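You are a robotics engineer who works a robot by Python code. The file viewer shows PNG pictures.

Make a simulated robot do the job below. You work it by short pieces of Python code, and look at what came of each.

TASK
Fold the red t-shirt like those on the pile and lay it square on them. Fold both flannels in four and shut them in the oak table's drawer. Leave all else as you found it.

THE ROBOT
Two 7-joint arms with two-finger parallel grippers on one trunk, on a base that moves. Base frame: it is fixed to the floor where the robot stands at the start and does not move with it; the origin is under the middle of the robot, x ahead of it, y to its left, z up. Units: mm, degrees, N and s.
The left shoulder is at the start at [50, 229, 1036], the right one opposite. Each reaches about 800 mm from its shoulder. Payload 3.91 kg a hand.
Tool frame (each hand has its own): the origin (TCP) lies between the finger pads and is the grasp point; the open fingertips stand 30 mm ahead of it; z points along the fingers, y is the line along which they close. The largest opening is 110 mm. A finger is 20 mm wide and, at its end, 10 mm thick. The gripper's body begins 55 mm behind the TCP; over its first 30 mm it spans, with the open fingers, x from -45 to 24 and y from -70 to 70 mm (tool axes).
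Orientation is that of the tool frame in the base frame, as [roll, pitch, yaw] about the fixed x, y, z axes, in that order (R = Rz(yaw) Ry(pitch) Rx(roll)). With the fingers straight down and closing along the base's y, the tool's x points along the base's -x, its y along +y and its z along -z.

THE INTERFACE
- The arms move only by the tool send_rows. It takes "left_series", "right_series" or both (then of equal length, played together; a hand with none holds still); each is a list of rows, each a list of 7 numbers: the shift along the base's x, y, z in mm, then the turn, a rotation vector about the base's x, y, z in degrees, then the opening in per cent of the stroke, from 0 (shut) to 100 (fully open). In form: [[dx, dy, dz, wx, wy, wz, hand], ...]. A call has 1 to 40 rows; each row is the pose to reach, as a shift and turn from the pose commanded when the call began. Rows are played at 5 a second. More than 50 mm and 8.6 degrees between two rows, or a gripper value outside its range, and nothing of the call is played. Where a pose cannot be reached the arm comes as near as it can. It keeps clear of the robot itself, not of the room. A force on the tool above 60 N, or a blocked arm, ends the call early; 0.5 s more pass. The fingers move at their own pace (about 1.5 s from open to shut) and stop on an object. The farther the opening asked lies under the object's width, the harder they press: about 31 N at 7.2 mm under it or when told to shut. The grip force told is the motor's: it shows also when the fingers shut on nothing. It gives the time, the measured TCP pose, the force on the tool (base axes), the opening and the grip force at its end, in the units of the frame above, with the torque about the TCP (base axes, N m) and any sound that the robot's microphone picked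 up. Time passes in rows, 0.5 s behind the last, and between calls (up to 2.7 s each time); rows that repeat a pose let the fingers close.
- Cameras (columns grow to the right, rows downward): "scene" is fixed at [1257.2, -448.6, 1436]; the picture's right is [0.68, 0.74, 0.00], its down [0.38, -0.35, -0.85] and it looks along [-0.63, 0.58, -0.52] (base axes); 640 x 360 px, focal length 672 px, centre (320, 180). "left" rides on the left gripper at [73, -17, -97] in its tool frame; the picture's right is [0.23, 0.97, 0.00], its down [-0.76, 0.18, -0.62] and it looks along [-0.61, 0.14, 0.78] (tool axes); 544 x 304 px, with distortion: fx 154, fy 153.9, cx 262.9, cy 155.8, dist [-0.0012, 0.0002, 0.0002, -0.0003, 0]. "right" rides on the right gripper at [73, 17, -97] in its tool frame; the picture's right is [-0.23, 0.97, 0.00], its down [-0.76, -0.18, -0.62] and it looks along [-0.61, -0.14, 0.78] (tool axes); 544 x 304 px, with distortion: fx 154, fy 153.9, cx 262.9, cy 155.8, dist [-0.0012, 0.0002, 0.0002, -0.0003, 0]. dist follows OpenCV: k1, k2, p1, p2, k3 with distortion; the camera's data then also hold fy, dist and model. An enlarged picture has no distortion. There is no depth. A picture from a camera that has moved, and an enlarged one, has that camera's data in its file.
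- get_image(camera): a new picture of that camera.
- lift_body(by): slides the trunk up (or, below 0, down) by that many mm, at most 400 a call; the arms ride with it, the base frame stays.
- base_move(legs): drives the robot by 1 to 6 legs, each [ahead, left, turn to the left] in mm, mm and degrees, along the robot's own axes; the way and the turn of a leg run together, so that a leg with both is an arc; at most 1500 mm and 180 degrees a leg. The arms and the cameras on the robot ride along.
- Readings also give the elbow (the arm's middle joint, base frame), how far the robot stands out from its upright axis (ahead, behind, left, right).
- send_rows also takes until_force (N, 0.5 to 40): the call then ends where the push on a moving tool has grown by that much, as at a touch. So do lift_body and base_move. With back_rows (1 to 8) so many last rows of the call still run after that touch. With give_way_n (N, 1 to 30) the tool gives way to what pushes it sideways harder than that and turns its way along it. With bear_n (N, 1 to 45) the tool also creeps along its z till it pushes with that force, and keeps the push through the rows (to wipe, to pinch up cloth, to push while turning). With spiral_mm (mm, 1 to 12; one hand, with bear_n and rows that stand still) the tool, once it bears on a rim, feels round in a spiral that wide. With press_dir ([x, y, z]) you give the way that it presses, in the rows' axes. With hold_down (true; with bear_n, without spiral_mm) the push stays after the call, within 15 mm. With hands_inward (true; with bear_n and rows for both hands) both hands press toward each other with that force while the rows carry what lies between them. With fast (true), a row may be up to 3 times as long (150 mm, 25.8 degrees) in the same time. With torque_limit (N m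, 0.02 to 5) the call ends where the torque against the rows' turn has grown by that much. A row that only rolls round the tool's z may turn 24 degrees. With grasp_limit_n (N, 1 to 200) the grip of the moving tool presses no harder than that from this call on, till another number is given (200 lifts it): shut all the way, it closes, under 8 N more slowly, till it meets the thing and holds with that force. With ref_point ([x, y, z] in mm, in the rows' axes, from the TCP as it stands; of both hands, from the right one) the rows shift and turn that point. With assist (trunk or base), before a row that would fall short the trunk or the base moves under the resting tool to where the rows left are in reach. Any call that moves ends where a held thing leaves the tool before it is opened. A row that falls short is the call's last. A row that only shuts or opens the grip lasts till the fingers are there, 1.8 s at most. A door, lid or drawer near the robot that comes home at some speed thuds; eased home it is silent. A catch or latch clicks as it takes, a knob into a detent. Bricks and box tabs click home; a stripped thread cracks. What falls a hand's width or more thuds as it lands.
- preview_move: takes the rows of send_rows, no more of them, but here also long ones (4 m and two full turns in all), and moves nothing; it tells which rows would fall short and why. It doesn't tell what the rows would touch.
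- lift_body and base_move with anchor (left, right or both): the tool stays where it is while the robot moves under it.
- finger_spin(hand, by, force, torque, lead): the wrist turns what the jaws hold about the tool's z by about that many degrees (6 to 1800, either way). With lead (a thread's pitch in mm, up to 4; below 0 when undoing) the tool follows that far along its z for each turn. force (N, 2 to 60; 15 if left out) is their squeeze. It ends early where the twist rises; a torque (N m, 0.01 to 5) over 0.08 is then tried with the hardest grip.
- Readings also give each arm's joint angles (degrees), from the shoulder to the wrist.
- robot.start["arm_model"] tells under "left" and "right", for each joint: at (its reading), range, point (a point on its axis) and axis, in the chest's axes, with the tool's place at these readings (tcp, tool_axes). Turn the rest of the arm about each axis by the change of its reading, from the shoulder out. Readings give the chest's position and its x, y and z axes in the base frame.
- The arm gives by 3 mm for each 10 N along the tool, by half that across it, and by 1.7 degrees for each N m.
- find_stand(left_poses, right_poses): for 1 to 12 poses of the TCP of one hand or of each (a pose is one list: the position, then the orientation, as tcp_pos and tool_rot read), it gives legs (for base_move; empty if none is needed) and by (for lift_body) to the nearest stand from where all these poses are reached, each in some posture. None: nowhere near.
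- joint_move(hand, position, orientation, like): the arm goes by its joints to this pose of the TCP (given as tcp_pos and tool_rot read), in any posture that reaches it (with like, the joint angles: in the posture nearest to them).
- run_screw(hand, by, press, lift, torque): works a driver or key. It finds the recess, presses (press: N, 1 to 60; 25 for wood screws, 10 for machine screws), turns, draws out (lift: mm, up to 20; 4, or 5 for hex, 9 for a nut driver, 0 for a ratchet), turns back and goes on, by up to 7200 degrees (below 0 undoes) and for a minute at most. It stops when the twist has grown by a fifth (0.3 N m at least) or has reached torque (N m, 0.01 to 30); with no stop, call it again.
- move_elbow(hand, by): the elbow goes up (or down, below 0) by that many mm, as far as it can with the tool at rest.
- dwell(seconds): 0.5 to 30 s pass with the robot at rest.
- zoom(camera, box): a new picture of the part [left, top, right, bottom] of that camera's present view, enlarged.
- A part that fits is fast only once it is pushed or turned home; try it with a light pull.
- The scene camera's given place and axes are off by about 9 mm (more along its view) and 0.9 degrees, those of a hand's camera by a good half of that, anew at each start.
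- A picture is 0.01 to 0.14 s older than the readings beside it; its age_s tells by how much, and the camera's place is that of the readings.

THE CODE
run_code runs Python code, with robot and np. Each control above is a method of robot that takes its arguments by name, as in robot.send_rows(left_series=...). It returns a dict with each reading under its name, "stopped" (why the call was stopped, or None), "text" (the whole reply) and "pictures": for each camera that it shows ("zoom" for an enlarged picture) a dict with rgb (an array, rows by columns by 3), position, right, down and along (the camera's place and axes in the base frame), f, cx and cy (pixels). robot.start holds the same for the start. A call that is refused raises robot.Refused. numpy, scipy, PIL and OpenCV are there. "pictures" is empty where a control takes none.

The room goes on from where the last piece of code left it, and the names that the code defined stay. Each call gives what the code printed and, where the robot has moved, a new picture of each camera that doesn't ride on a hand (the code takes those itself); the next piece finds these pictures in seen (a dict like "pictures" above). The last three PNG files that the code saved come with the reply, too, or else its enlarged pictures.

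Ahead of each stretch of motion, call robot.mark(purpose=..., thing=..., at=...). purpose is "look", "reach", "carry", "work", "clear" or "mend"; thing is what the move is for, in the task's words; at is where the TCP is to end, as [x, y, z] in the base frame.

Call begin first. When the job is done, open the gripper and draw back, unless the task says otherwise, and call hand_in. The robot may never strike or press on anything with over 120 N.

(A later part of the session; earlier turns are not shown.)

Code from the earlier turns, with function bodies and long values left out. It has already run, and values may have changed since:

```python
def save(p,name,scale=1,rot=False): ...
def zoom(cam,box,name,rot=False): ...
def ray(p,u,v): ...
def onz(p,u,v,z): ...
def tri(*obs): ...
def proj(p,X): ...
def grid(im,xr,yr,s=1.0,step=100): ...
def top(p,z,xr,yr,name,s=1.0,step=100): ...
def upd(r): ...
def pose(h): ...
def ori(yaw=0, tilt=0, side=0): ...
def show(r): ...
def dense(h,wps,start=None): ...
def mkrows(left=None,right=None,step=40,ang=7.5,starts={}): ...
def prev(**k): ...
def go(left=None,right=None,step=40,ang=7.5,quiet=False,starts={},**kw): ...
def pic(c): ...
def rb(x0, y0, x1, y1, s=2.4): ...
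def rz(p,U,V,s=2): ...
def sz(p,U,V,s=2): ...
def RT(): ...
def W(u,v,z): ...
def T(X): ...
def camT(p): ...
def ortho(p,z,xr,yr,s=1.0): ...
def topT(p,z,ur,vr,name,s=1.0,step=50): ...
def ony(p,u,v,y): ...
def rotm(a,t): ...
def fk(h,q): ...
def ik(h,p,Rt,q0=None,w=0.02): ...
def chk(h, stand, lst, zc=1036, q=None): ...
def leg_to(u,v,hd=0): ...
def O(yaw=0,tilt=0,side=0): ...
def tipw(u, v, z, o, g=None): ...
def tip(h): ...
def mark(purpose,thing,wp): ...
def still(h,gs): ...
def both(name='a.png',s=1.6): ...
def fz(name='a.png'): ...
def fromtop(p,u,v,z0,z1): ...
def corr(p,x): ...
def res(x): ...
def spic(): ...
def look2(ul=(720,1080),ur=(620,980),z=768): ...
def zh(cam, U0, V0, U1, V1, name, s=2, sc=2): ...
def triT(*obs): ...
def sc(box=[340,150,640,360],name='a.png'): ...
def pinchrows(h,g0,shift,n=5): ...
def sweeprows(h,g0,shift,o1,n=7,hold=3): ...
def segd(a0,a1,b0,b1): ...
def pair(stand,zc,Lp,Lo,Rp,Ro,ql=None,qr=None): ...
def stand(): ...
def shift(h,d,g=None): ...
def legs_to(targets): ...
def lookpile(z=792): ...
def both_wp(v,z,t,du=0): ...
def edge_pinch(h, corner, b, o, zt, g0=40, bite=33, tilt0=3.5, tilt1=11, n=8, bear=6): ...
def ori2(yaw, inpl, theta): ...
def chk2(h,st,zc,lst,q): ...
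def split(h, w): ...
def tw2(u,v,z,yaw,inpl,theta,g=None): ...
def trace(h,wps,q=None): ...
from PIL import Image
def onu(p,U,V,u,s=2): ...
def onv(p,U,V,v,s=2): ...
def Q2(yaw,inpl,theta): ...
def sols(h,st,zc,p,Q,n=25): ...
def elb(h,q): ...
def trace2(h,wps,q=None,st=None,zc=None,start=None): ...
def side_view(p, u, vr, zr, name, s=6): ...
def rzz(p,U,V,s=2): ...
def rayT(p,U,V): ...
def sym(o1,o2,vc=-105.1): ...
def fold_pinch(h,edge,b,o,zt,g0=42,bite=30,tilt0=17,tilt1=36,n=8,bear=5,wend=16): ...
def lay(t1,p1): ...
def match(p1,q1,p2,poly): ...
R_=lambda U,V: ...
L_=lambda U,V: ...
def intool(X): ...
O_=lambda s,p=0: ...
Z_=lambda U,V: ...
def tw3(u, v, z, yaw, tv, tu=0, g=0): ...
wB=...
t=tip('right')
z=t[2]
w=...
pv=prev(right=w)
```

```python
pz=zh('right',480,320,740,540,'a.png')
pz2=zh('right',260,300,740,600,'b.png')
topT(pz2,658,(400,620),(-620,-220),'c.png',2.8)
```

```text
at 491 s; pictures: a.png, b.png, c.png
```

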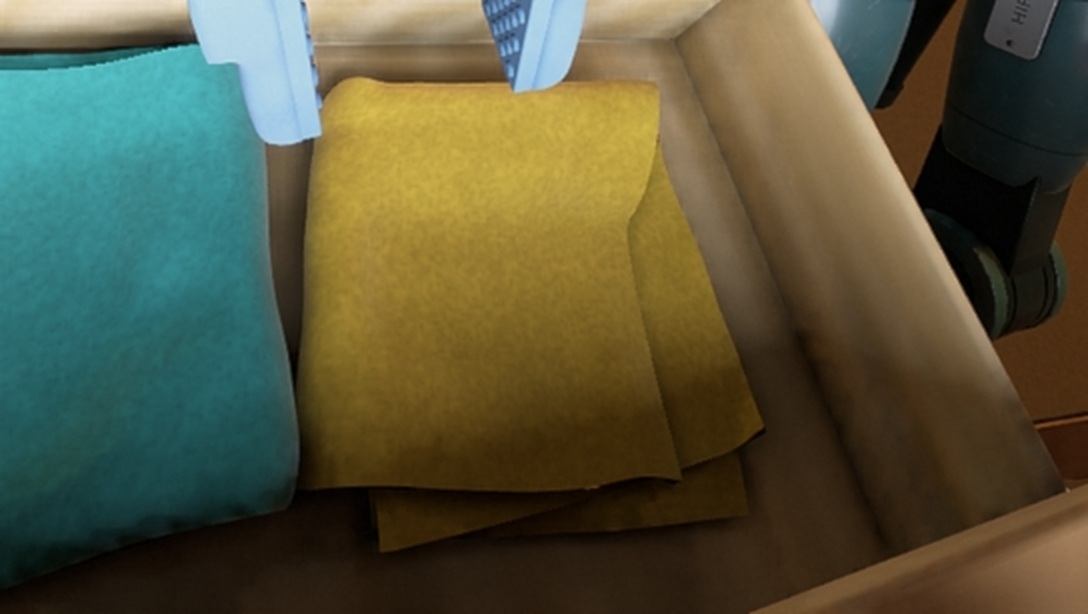

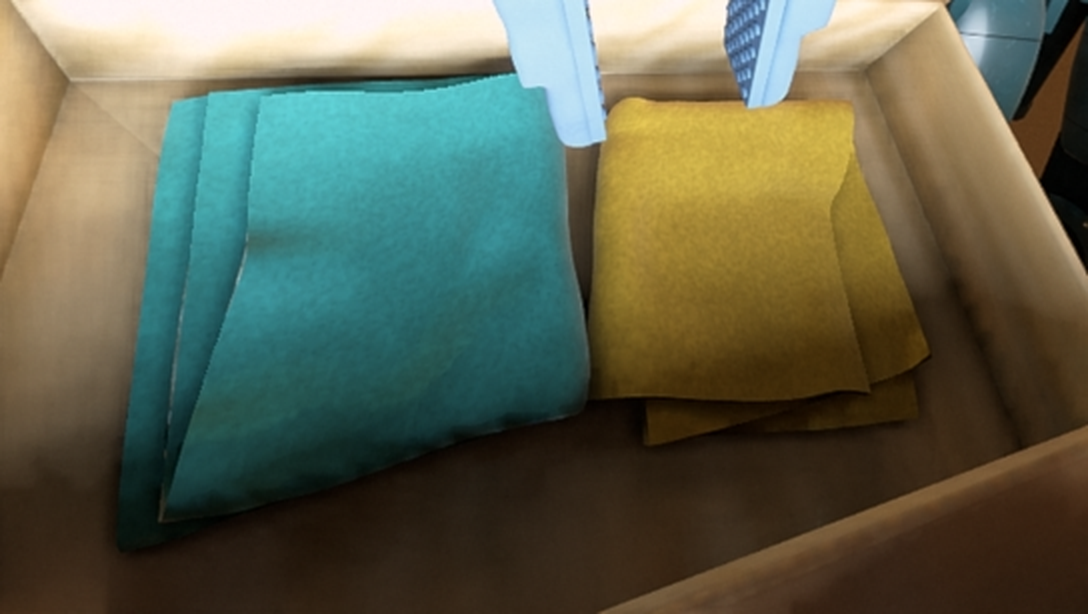

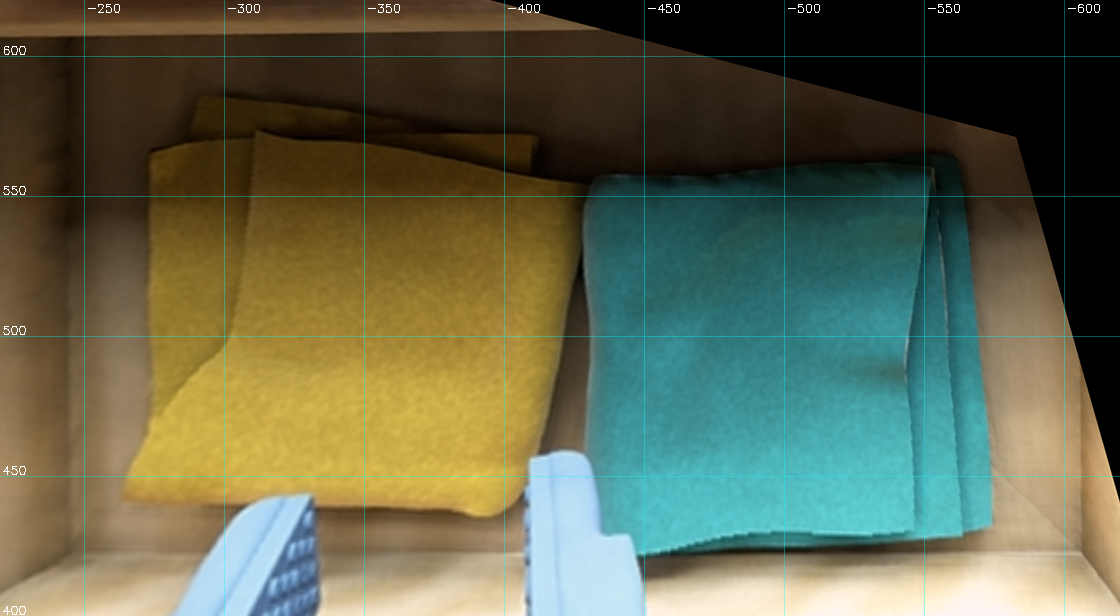

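```python
w=[tw3(520,-390,735,-180,23,14,5),tw3(541,-340,682,-180,24,20,0)]
w2=[tw3(541,-340,656,-180,24,20,0)]
pv=prev(right=w+w2+[tw3(551,-308,662,-180,24,20,0)])
for x in w+w2: print(T(x[0]+x[1].apply([73,17,-97])).round(),T(x[0]+x[1].apply([104,22,-112])).round(),T(x[0]+x[1].apply([-45,70,-55])).round(),T(x[0]+x[1].apply([24,-70,-55])).round())
if 'every row' in pv['text']:
    mark('work','yellow flannel',tw3(551,-308,662,-180,24,20,0))
    go(right=w,step=22,ang=5,quiet=True)
    r=go(right=w2,step=4,until_force=2.5)
    print(tip('right'))
    p=pic('right'); save(p,'r.png',2,True)
    pz=zh('right',400,260,760,560,'a.png')
```

```text
7 rows: right hand would fall short: row 7 (row 7: joint 3, 7 at its end (1 is at the shoulder); short by 13.0 mm and 0.0 degrees; another posture of the arm reaches the last pose; with assist the robot looks for a place from which the rows are in reach)
[ 564. -455.  860.] [ 591. -466.  879.] [ 464. -488.  773.] [ 518. -359.  843.]
[ 572. -407.  809.] [ 597. -418.  831.] [ 482. -439.  713.] [ 527. -311.  790.]
[ 572. -407.  783.] [ 597. -418.  805.] [ 482. -439.  687.] [ 527. -311.  764.]
at 491 s; pictures: scene
```

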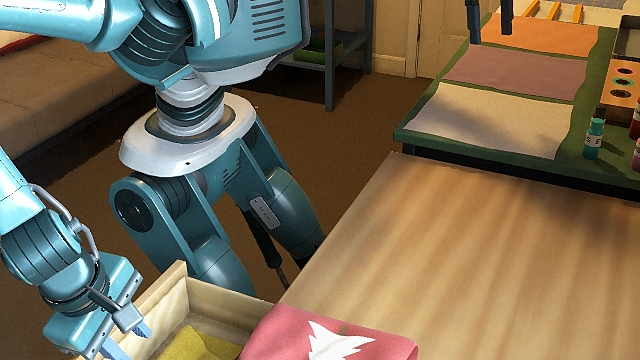

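```python
for s,tu in [(30,18),(34,18),(38,18)]:
    w=[tw3(520,-390,735,-180,(20+s)/2,12,5),tw3(541,-340,684,-180,s,tu,0)]
    w2=[tw3(541,-340,656,-180,s,tu,0)]
    pv=prev(right=w+w2+[tw3(551,-304,662,-180,s,tu,0)])
    x=w2[0];print(T(x[0]+x[1].apply([73,17,-97])).round(),T(x[0]+x[1].apply([104,22,-112])).round(),T(x[0]+x[1].apply([-45,70,-55])).round(),T(x[0]+x[1].apply([24,-70,-55])).round())
```

```text
7 rows: every row is in reach
[ 579. -418.  775.] [ 605. -430.  795.] [ 486. -443.  679.] [ 530. -322.  767.]
7 rows: every row is in reach
[ 581. -425.  770.] [ 607. -438.  788.] [ 489. -446.  672.] [ 530. -329.  768.]
7 rows: every row is in reach
[ 583. -432.  764.] [ 610. -445.  782.] [ 491. -447.  665.] [ 530. -337.  768.]
at 491 s; pictures: scene
```

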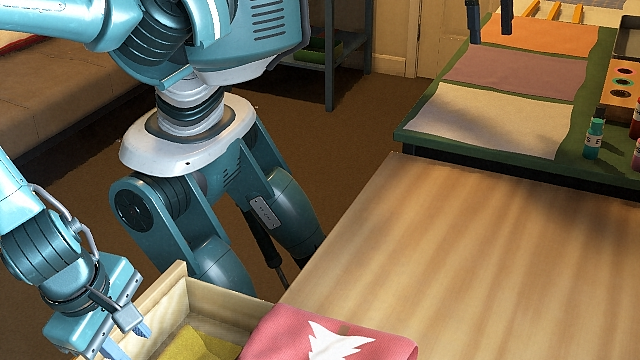

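```python
s,tu=30,18
w=[tw3(520,-390,735,-180,25,12,5),tw3(540,-340,686,-180,s,tu,0)]
w2=[tw3(540,-340,656,-180,s,tu,0)]
mark('work','yellow flannel',tw3(551,-308,662,-180,s,tu,0))
r=go(right=w,step=22,ang=5,quiet=True);print(r['right_ft_force'])
r=go(right=w2,step=4,until_force=2)
print(tip('right'))
p=pic('right'); save(p,'r.png',2,True)
pz=zh('right',400,260,760,560,'a.png')
```

```text
[-0.3, -0.6, -0.8]
t 494.9 stopped: stopped in row 8 (right hand): the force on the tool changed by as much as was asked; the commanded pose now lies on the row's line, as far along as the tool got
left [525.7, 647.0, 994.3] [-179.8, 12.1, 172.9] F [0.0, 0.5, 0.0] w 77.4 g 0.1 q [115.8, 87.1, -108.0, 120.8, 94.5, -83.9, 3.6] el [189.7, 688.8, 1146.9]
right [627.5, -122.3, 686.1] [-149.9, -18.0, 22.9] F [0.3, 0.3, 1.3] w 0.0 g 24.0 q [71.3, 93.6, -145.8, 108.0, 2.6, 14.2, -96.2] el [567.0, -321.0, 1125.2]
base [324.7, 162.0, 22.7] chest [322.0, 161.1, 1137.7] out [420.0, 300.0, 600.0, 600.0]
  > right joints allow a turn about the tool's z of: [280.0, -80.0]
  > stops so far: 1
  > stopped in row 8 (right hand): the force on the tool changed by as much as was asked; the commanded pose now lies on the row's line, as far along as the tool got
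[ 539.7 -339.9  661.4]
at 495 s; pictures: scene, r.png, a.png
```

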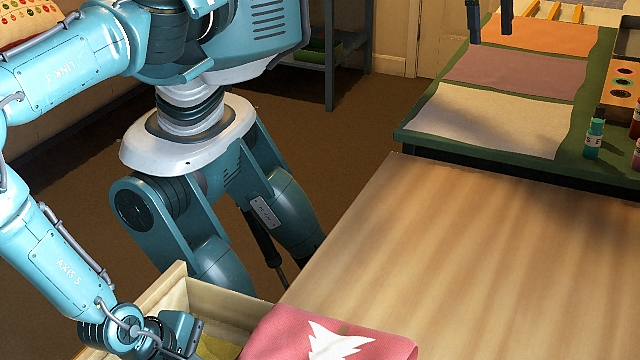

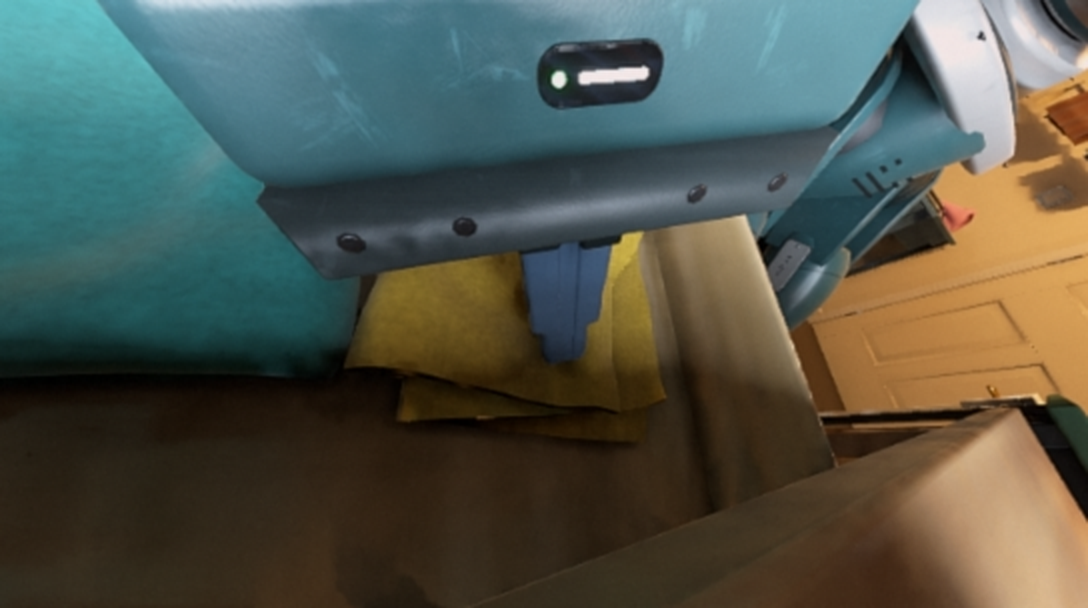

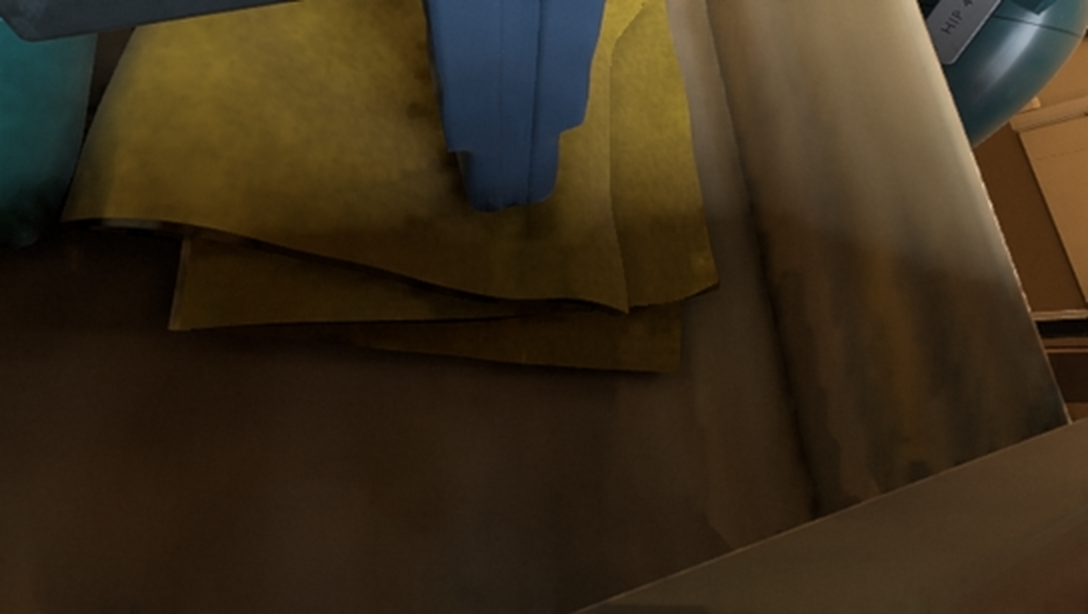

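```python
topT(pz,655,(490,610),(-450,-230),'b.png',4,25)
r=go(right=[tw3(544,-324,662,-180,s,tu,0)],step=4)
print(tip('right'))
pz=zh('right',400,260,760,560,'a.png')
topT(pz,655,(490,610),(-450,-230),'c.png',4,25)
```

```text
t 496.3 stopped: None
left [525.8, 646.9, 994.4] [-179.8, 12.1, 172.8] F [0.1, 0.4, 0.0] w 77.4 g 0.0 q [115.8, 87.1, -108.0, 120.8, 94.5, -83.9, 3.6] el [189.7, 688.8, 1146.9]
right [625.0, -106.1, 687.1] [-149.9, -18.1, 22.4] F [0.0, -1.0, 0.8] w 0.0 g 24.0 q [73.3, 92.3, -147.9, 110.5, 8.8, 10.9, -101.2] el [571.9, -317.8, 1122.1]
base [324.7, 161.9, 22.7] chest [322.0, 161.1, 1137.7] out [420.0, 300.0, 600.0, 600.0]
  > right joints allow a turn about the tool's z of: [280.0, -70.0]
  > stops so far: 1
[ 543.8 -324.1  662.4]
at 496 s; pictures: scene, b.png, a.png, c.png
```

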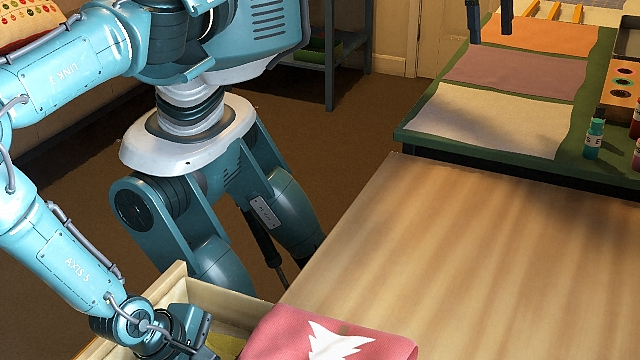

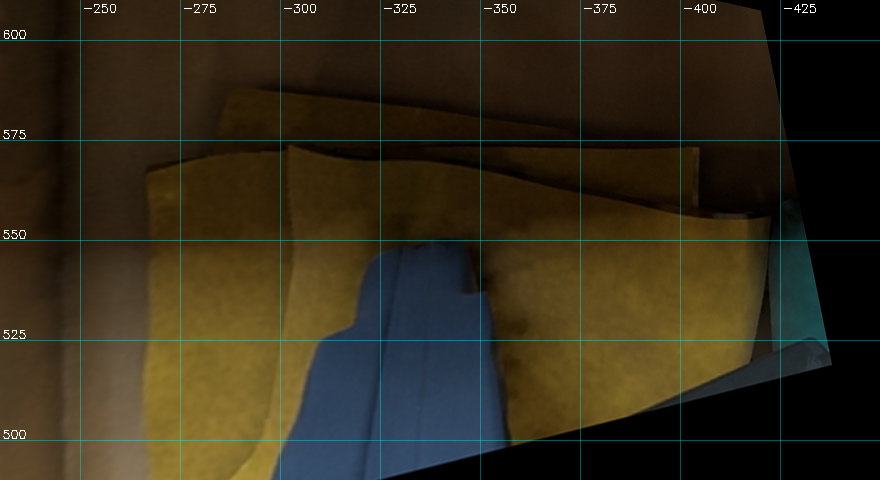

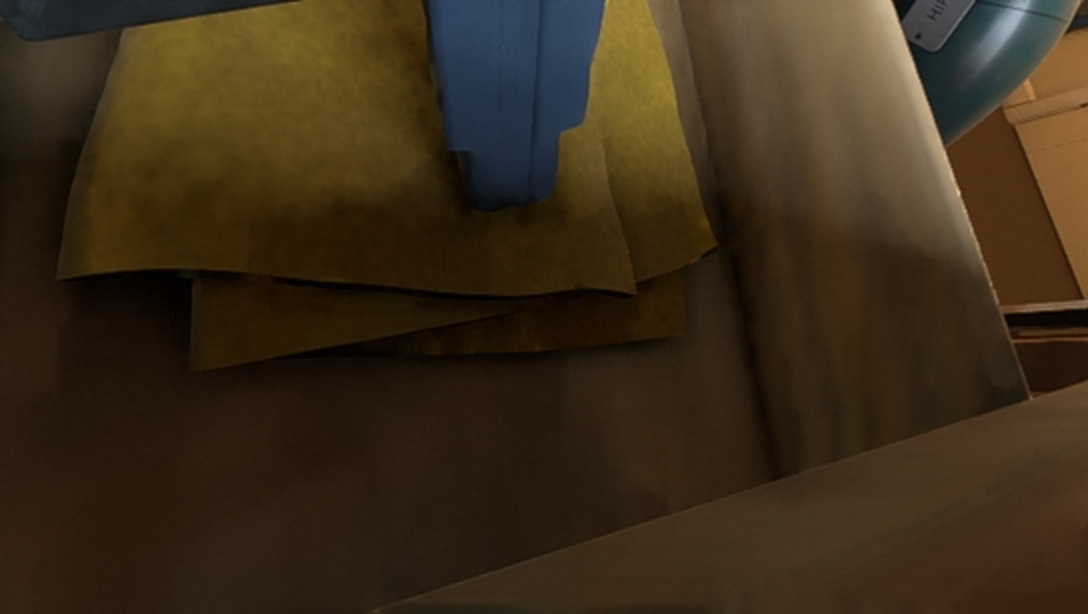

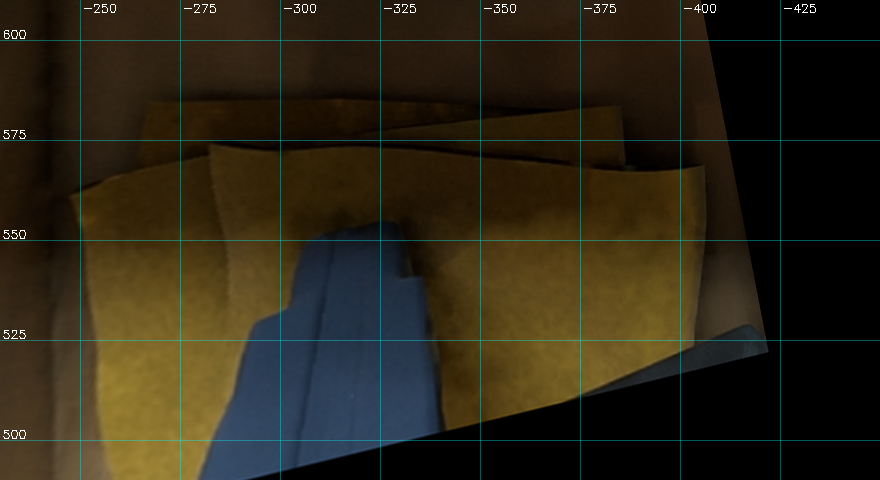

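```python
for s_,t0,t1 in [(20,15,25),(25,20,25),(15,10,25),(30,20,30)]:
    wU=[tw3(541,-327,690,-180,30,18,0),tw3(510,-365,750,-180,27,15,0),tw3(440,-405,778,-180,s_+2,t0,0),tw3(372,-415,765,-180,s_,t0,0),tw3(360,-415,735,-180,s_,t0,0),tw3(364,-415,713,-180,s_,t0,0)]
    wP=[tw3(470,-415,712,-180,s_,(t0+t1)/2,0),tw3(575,-415,712,-180,s_,t1,0),tw3(598,-415,712,-180,s_,t1,0)]
    print(s_,t0,t1); pv=prev(right=wU+wP)
trace2('right',wU+wP)
```

```text
20 15 25
17 rows: every row is in reach
25 20 25
17 rows: every row is in reach
15 10 25
17 rows: every row is in reach
30 20 30
17 rows: every row is in reach
right 1 [  54.   98. -126.  115.  -15.   12.  -79.] err 0 elbow [ 383. -514. 1144.] wrist [ 482. -437.  871.]
right 2 [  37.  113. -107.  122.  -29.   18.  -65.] err 0 elbow [ 346. -498. 1216.] wrist [ 459. -465.  939.]
right 3 [  53.  126. -124.  113.  -22.   39.  -87.] err 0 elbow [ 272. -466. 1230.] wrist [ 376. -522.  953.]
right 4 [  59.  131. -135.  109.  -22.   42.  -97.] err 0 elbow [ 239. -447. 1227.] wrist [ 307. -525.  944.]
right 5 [  65.  129. -143.  104.  -22.   41. -100.] err 0 elbow [ 237. -454. 1200.] wrist [ 295. -525.  914.]
right 6 [  83.  139. -144.  101.  -47.   48.  -82.] err 0 elbow [ 186. -417. 1149.] wrist [ 299. -525.  892.]
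right 7 [  89.  129. -143.  104.  -46.   42.  -73.] err 0 elbow [ 224. -452. 1125.] wrist [ 389. -525.  885.]
right 8 [  87.  111. -144.  101.  -25.   32.  -81.] err 0 elbow [ 313. -499. 1126.] wrist [ 480. -525.  877.]
right 9 [  88.  107. -144.  100.  -23.   31.  -79.] err 0 elbow [ 332. -505. 1124.] wrist [ 503. -525.  877.]
at 496 s; pictures: scene
```

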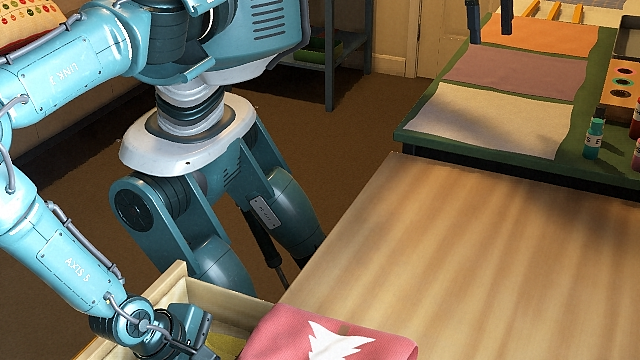

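```python
s_,t0,t1=20,18,26
wU=[tw3(542,-326,688,-180,30,18,0),tw3(522,-355,745,-180,27,16,0),tw3(490,-385,778,-180,24,14,0),tw3(430,-408,780,-180,s_+2,t0,0),tw3(372,-415,765,-180,s_,t0,0),tw3(360,-415,737,-180,s_,t0,0),tw3(364,-415,714,-180,s_,t0,0)]
mark('reach',"oak table's drawer",wU[-1])
go(right=wU[:3],step=28,ang=6)
p=pic('right'); save(p,'r.png',2,True)
pz=zh('right',200,280,800,608,'a.png')
topT(pz,658,(400,620),(-620,-220),'c.png',2.8)
```

```text
t 498.1 stopped: None
left [526.0, 646.8, 994.4] [-179.8, 12.1, 172.8] F [0.2, 0.4, -0.2] w 77.4 g 0.1 q [115.8, 87.1, -108.0, 120.8, 94.5, -83.9, 3.6] el [189.7, 688.8, 1146.9]
right [599.6, -179.9, 804.4] [-156.3, -14.1, 22.8] F [0.4, 0.3, -0.6] w 0.0 g 24.1 q [36.6, 121.0, -105.5, 125.0, -33.5, 20.9, -61.9] el [482.9, -318.8, 1249.0]
base [324.7, 161.9, 22.7] chest [322.3, 161.0, 1137.7] out [420.0, 300.0, 600.0, 560.0]
  > right joints allow a turn about the tool's z of: [320.0, -140.0]
  > stops so far: 1
at 498 s; pictures: scene, r.png, a.png, c.png
```

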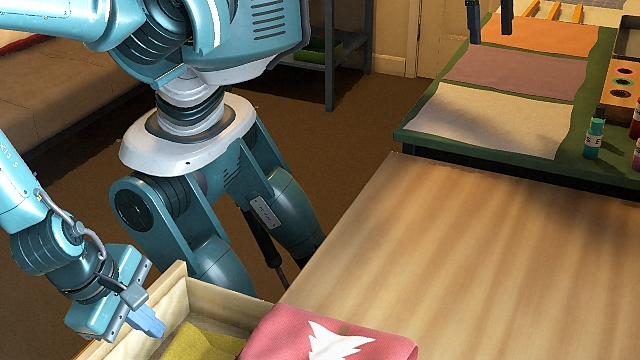

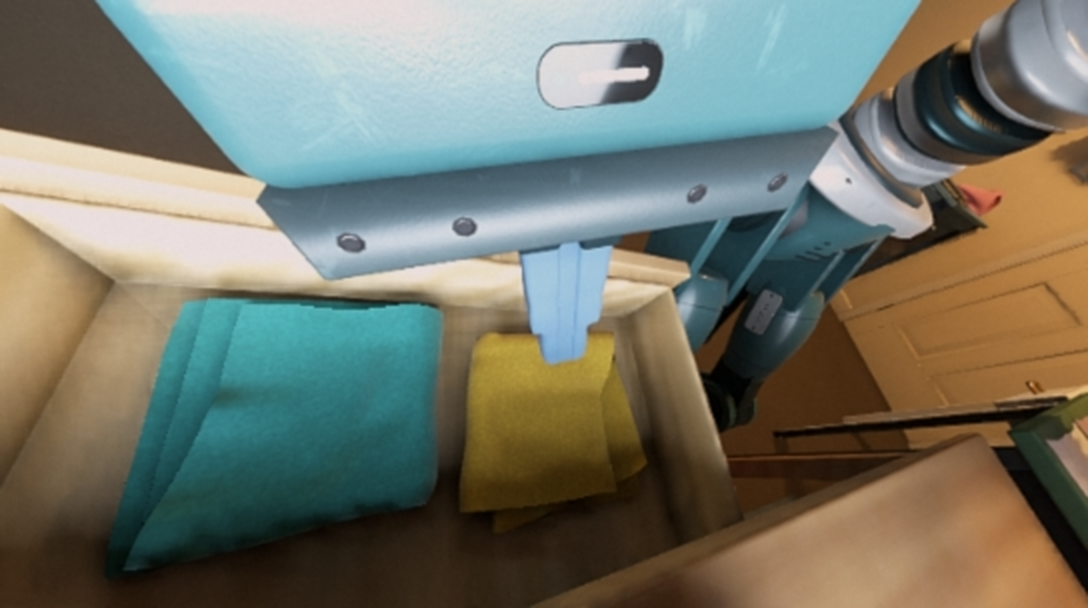

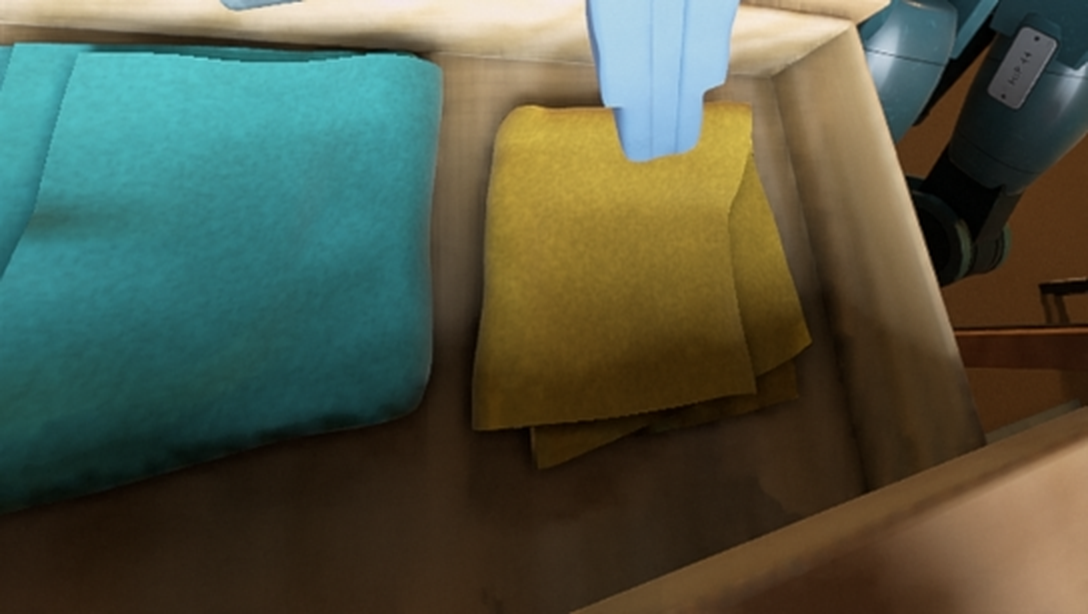

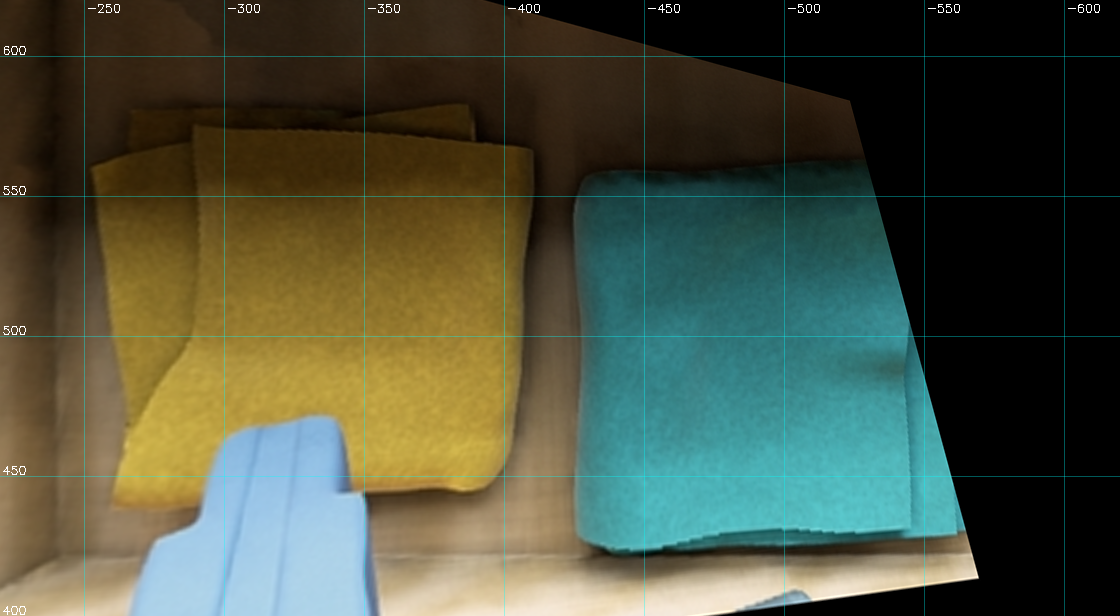

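```python
r=go(right=wU[3:],step=28,ang=6,quiet=True);print(r['stopped'],r['right_ft_force'],tip('right'))
if r['stopped'] is None and abs(r['right_ft_force'][2])<4:
    mark('work',"oak table's drawer",tw3(591,-415,713,-180,s_,t1,0))
    wP=[tw3(374,-415,713,-180,s_,t0,0),tw3(382,-415,713,-180,s_,t0,0),tw3(394,-415,713,-180,s_,t0+.5,0),tw3(470,-415,713,-180,s_,22,0),tw3(540,-415,713,-180,s_,t1,0),tw3(553,-415,713,-180,s_,t1,0),tw3(562,-415,713,-180,s_,t1,0)]
    pv=prev(right=wP)
    if 'every row' in pv['text']:
        r=go(right=wP,step=18,ang=5);print(tip('right'))
p=pic('right'); save(p,'r.png',2,True)
sc([70,220,330,360],'a.png')
```

```text
None [0.0, 0.2, -0.7] [ 364.1 -415.2  713.7]
9 rows: every row is in reach
t 503.6 stopped: None
left [525.7, 646.9, 994.5] [-179.8, 12.1, 172.9] F [0.1, 0.5, -0.2] w 77.4 g 0.0 q [115.8, 87.1, -108.0, 120.8, 94.5, -83.9, 3.6] el [189.7, 688.8, 1146.9]
right [670.6, -180.1, 738.4] [-160.1, -25.8, 22.4] F [-2.0, -1.8, 0.1] w 0.0 g 24.1 q [66.2, 109.5, -129.4, 111.5, -27.3, 14.0, -73.5] el [494.0, -337.9, 1162.0]
base [324.7, 162.0, 22.7] chest [322.0, 161.0, 1137.7] out [420.0, 300.0, 600.0, 580.0]
  > right joints allow a turn about the tool's z of: [320.0, -130.0]
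  > stops so far: 1
[ 561.5 -414.8  713. ]
at 504 s; pictures: scene, r.png, a.png
```

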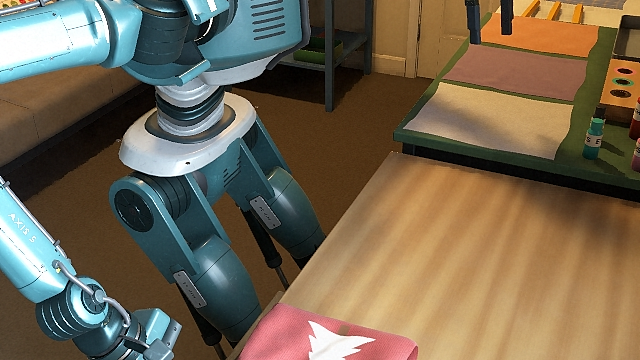

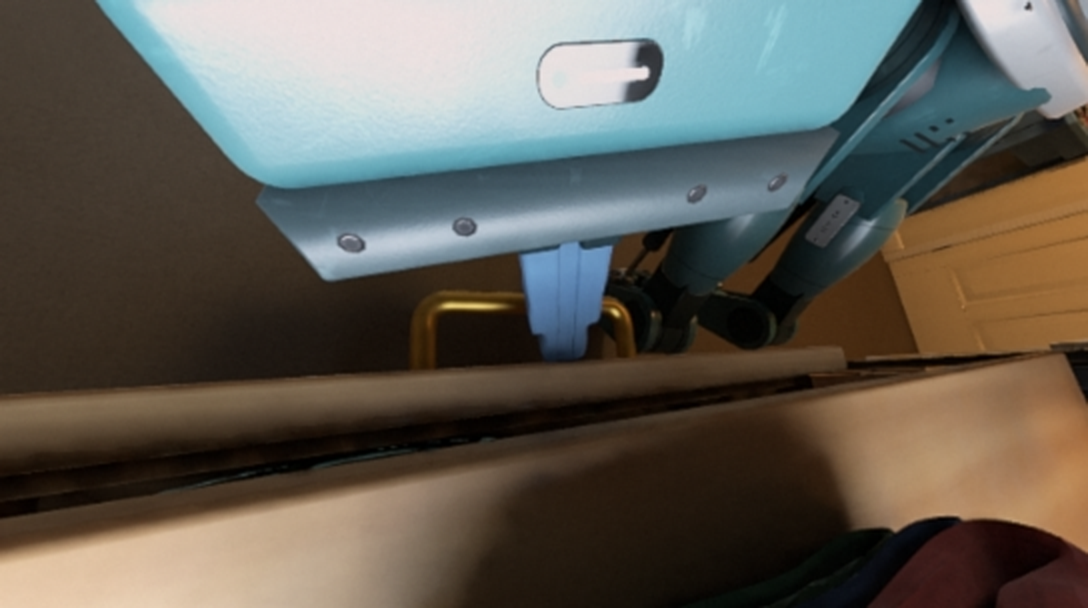

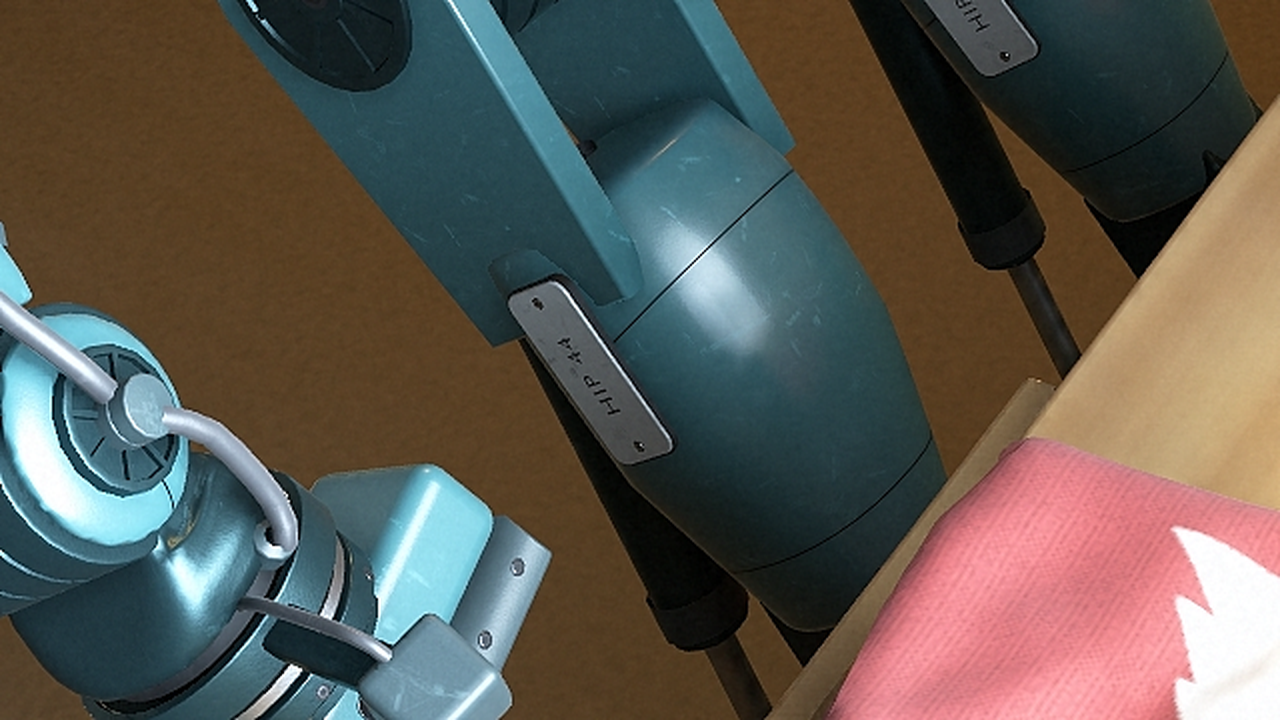

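```python
r=go(right=[tw3(603,-415,713,-180,s_,t1+2,0)],step=4,until_force=7);print(tip('right'))
p=pic('right'); save(p,'r.png',2,True)
```

```text
t 506.0 stopped: stopped in row 10 (right hand): the force on the tool changed by as much as was asked; the commanded pose now lies on the row's line, as far along as the tool got
left [525.7, 646.8, 994.5] [-179.8, 12.1, 172.9] F [0.1, 0.2, -0.3] w 77.4 g 0.1 q [115.8, 87.1, -108.0, 120.8, 94.5, -83.9, 3.6] el [189.7, 688.8, 1146.9]
right [695.0, -169.8, 737.4] [-160.2, -27.3, 22.5] F [-2.3, -1.1, -1.6] w 0.0 g 24.0 q [66.9, 106.4, -128.0, 110.1, -26.3, 13.1, -72.4] el [510.2, -335.9, 1155.0]
base [324.8, 162.0, 22.7] chest [322.1, 160.9, 1137.7] out [420.0, 300.0, 600.0, 590.0]
  > right joints allow a turn about the tool's z of: [320.0, -130.0]
  > heard: thud
  > stops so far: 1
  > stopped in row 10 (right hand): the force on the tool changed by as much as was asked; the commanded pose now lies on the row's line, as far along as the tool got
[ 588.6 -414.7  712.3]
at 506 s; pictures: scene, r.png
```

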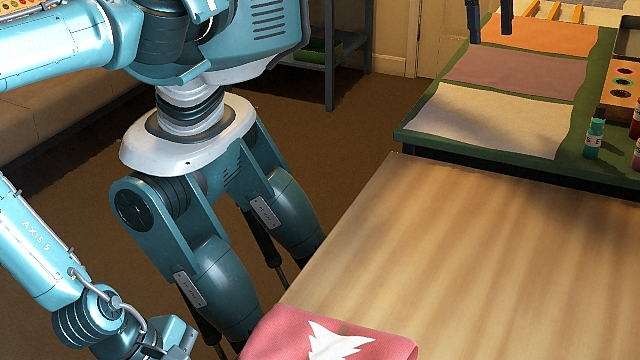

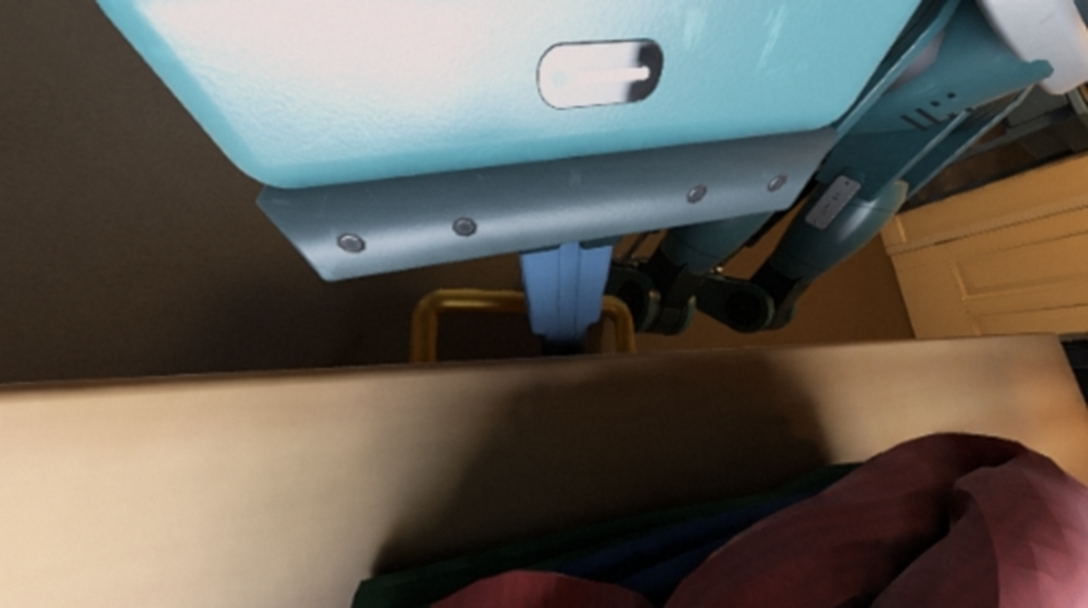

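```python
w=[tw3(570,-415,720,-180,20,29,0),tw3(530,-420,760,-180,19,38,40),tw3(500,-430,830,-180,18,52,75),tw3(495,-435,870,-180,18,60,90)]
pv=prev(right=w); trace2('right',w)
if 'every row' in pv['text']:
    mark('clear',"oak table's drawer",w[-1])
    r=go(right=w,step=28,ang=6);print(tip('right'))
    p=pic('right'); save(p,'r.png',2,True)
    sc([200,240,460,360],'a.png')
```

```text
7 rows: every row is in reach
right 1 [  71.  111. -132.  112.  -26.   15.  -77.] err 0 elbow [ 314. -499. 1158.] wrist [ 470. -490.  901.]
right 2 [  78.  130. -135.  116.  -28.   23.  -89.] err 0 elbow [ 225. -451. 1164.] wrist [ 402. -492.  924.]
right 3 [  73.  144. -131.  117.   -8.   37. -116.] err 0 elbow [ 177. -399. 1195.] wrist [ 335. -498.  959.]
right 4 [  65.  144. -130.  117.   10.   46. -133.] err 0 elbow [ 187. -400. 1227.] wrist [ 314. -503.  975.]
t 508.3 stopped: None
left [525.8, 646.8, 994.2] [-179.8, 12.1, 172.8] F [0.2, 0.3, -0.2] w 77.4 g 0.0 q [115.8, 87.1, -108.0, 120.8, 94.5, -83.9, 3.6] el [189.7, 688.8, 1146.9]
right [606.4, -228.7, 885.4] [-162.1, -60.2, 23.0] F [-0.7, -1.2, -1.8] w 99.2 g 0.2 q [69.2, 146.6, -128.8, 116.8, 3.9, 46.0, -127.2] el [310.1, -291.9, 1215.1]
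base [324.7, 162.0, 22.7] chest [322.2, 161.0, 1137.3] out [420.0, 300.0, 600.0, 580.0]
  > right joints allow a turn about the tool's z of: [350.0, -40.0]
  > stops so far: 1
[ 495.9 -435.6  871.2]
at 508 s; pictures: scene, r.png, a.png
```

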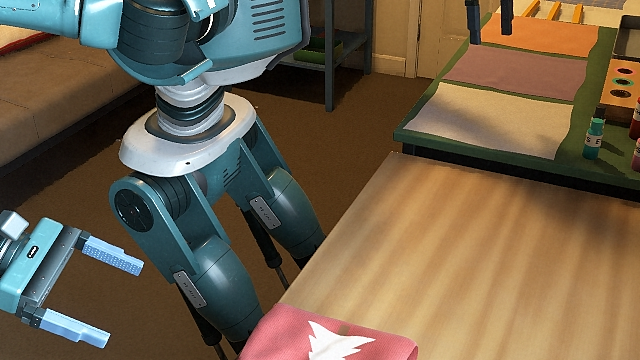

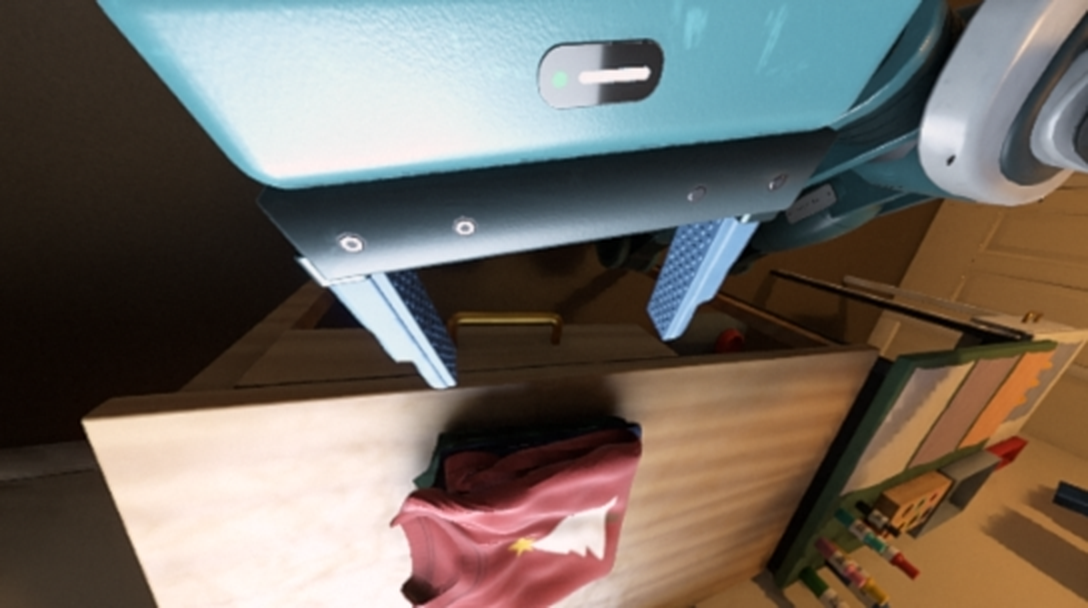

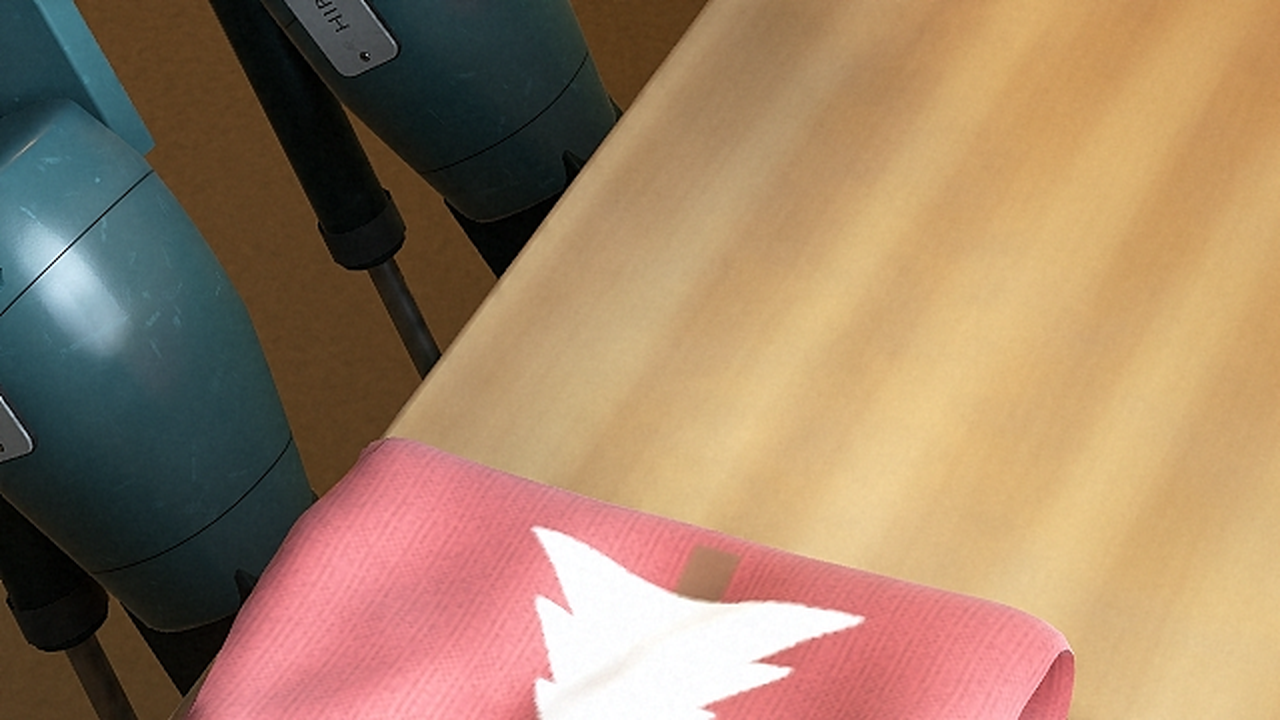

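```python
pz=robot.zoom(camera='right',box=[190,0,390,120])['pictures']['zoom'];save(pz,'a.png',2)
pd=robot.zoom(camera='right',box=[150,70,500,190])['pictures']['zoom']
im=(np.clip((pd['rgb']/255.)**0.55,0,1)*255).astype(np.uint8);Image.fromarray(im).resize((im.shape[1]*2,im.shape[0]*2),Image.LANCZOS).save('b.png')
Image.fromarray(np.vstack([robot.start['pictures']['scene']['rgb'],pic('scene')['rgb']])).resize((960,1080),Image.LANCZOS).save('c.png')
```

```text
at 508 s; pictures: a.png, b.png, c.png
```

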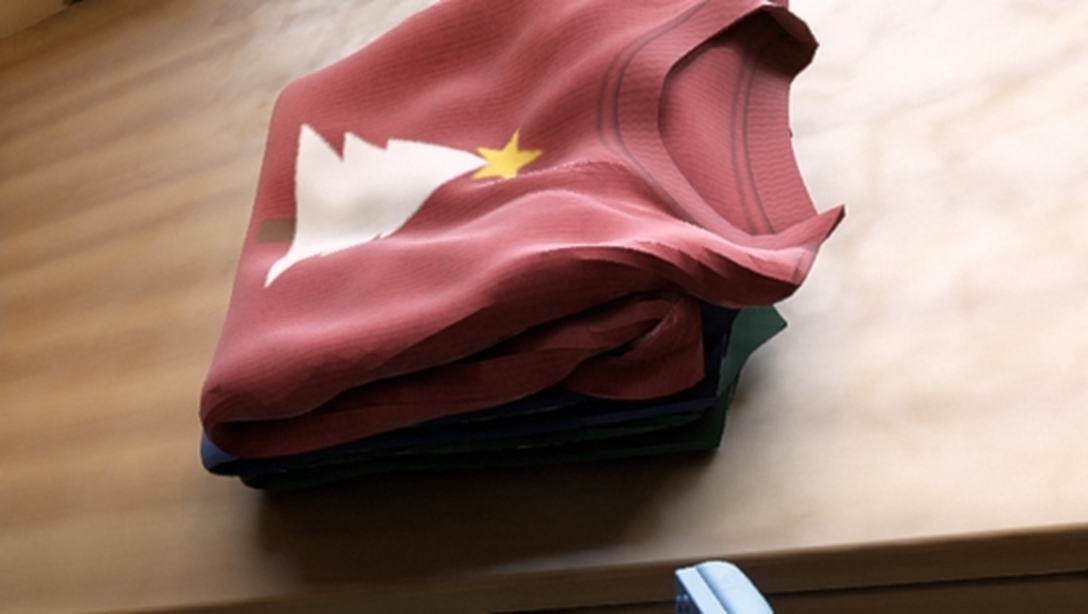

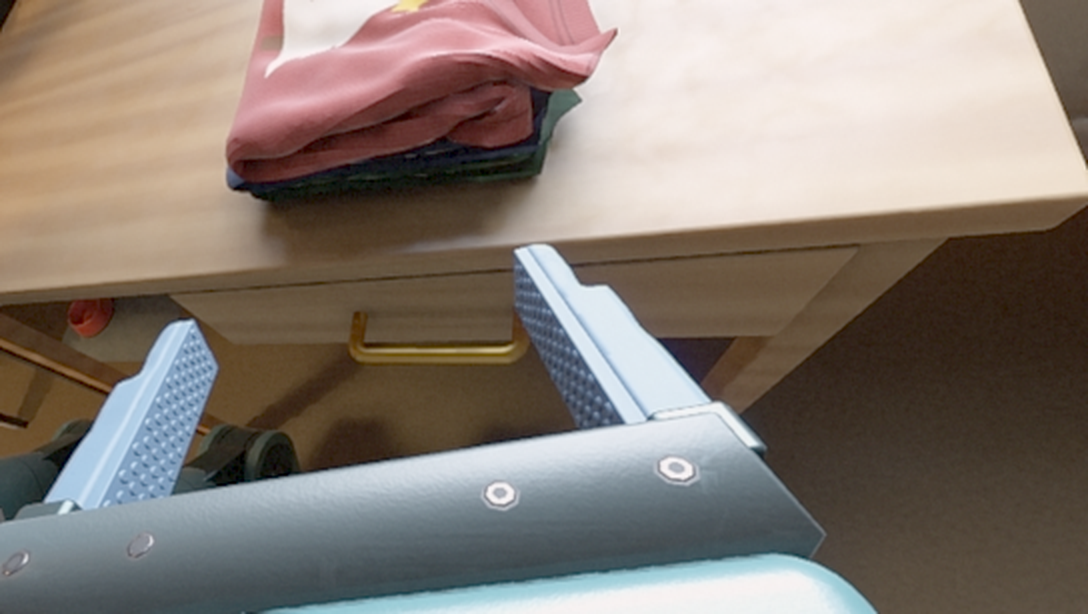

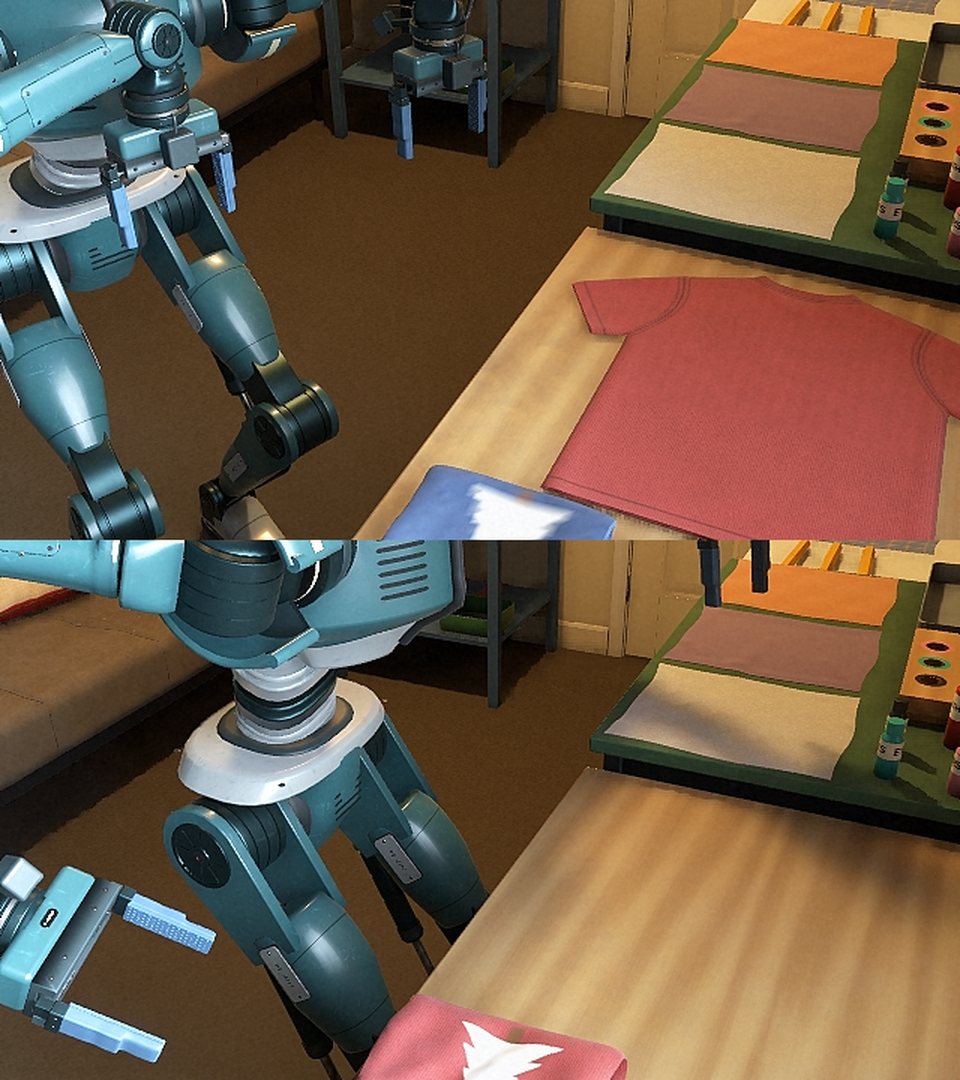

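```python
pd=robot.zoom(camera='right',box=[120,100,240,170])['pictures']['zoom']
im=(np.clip((pd['rgb']/255.)**0.5,0,1)*255).astype(np.uint8);Image.fromarray(im).resize((im.shape[1]*2,im.shape[0]*2),Image.LANCZOS).save('a.png')
p=pic('left'); save(p,'l.png',2,True)
```

```text
at 508 s; pictures: a.png, l.png
```

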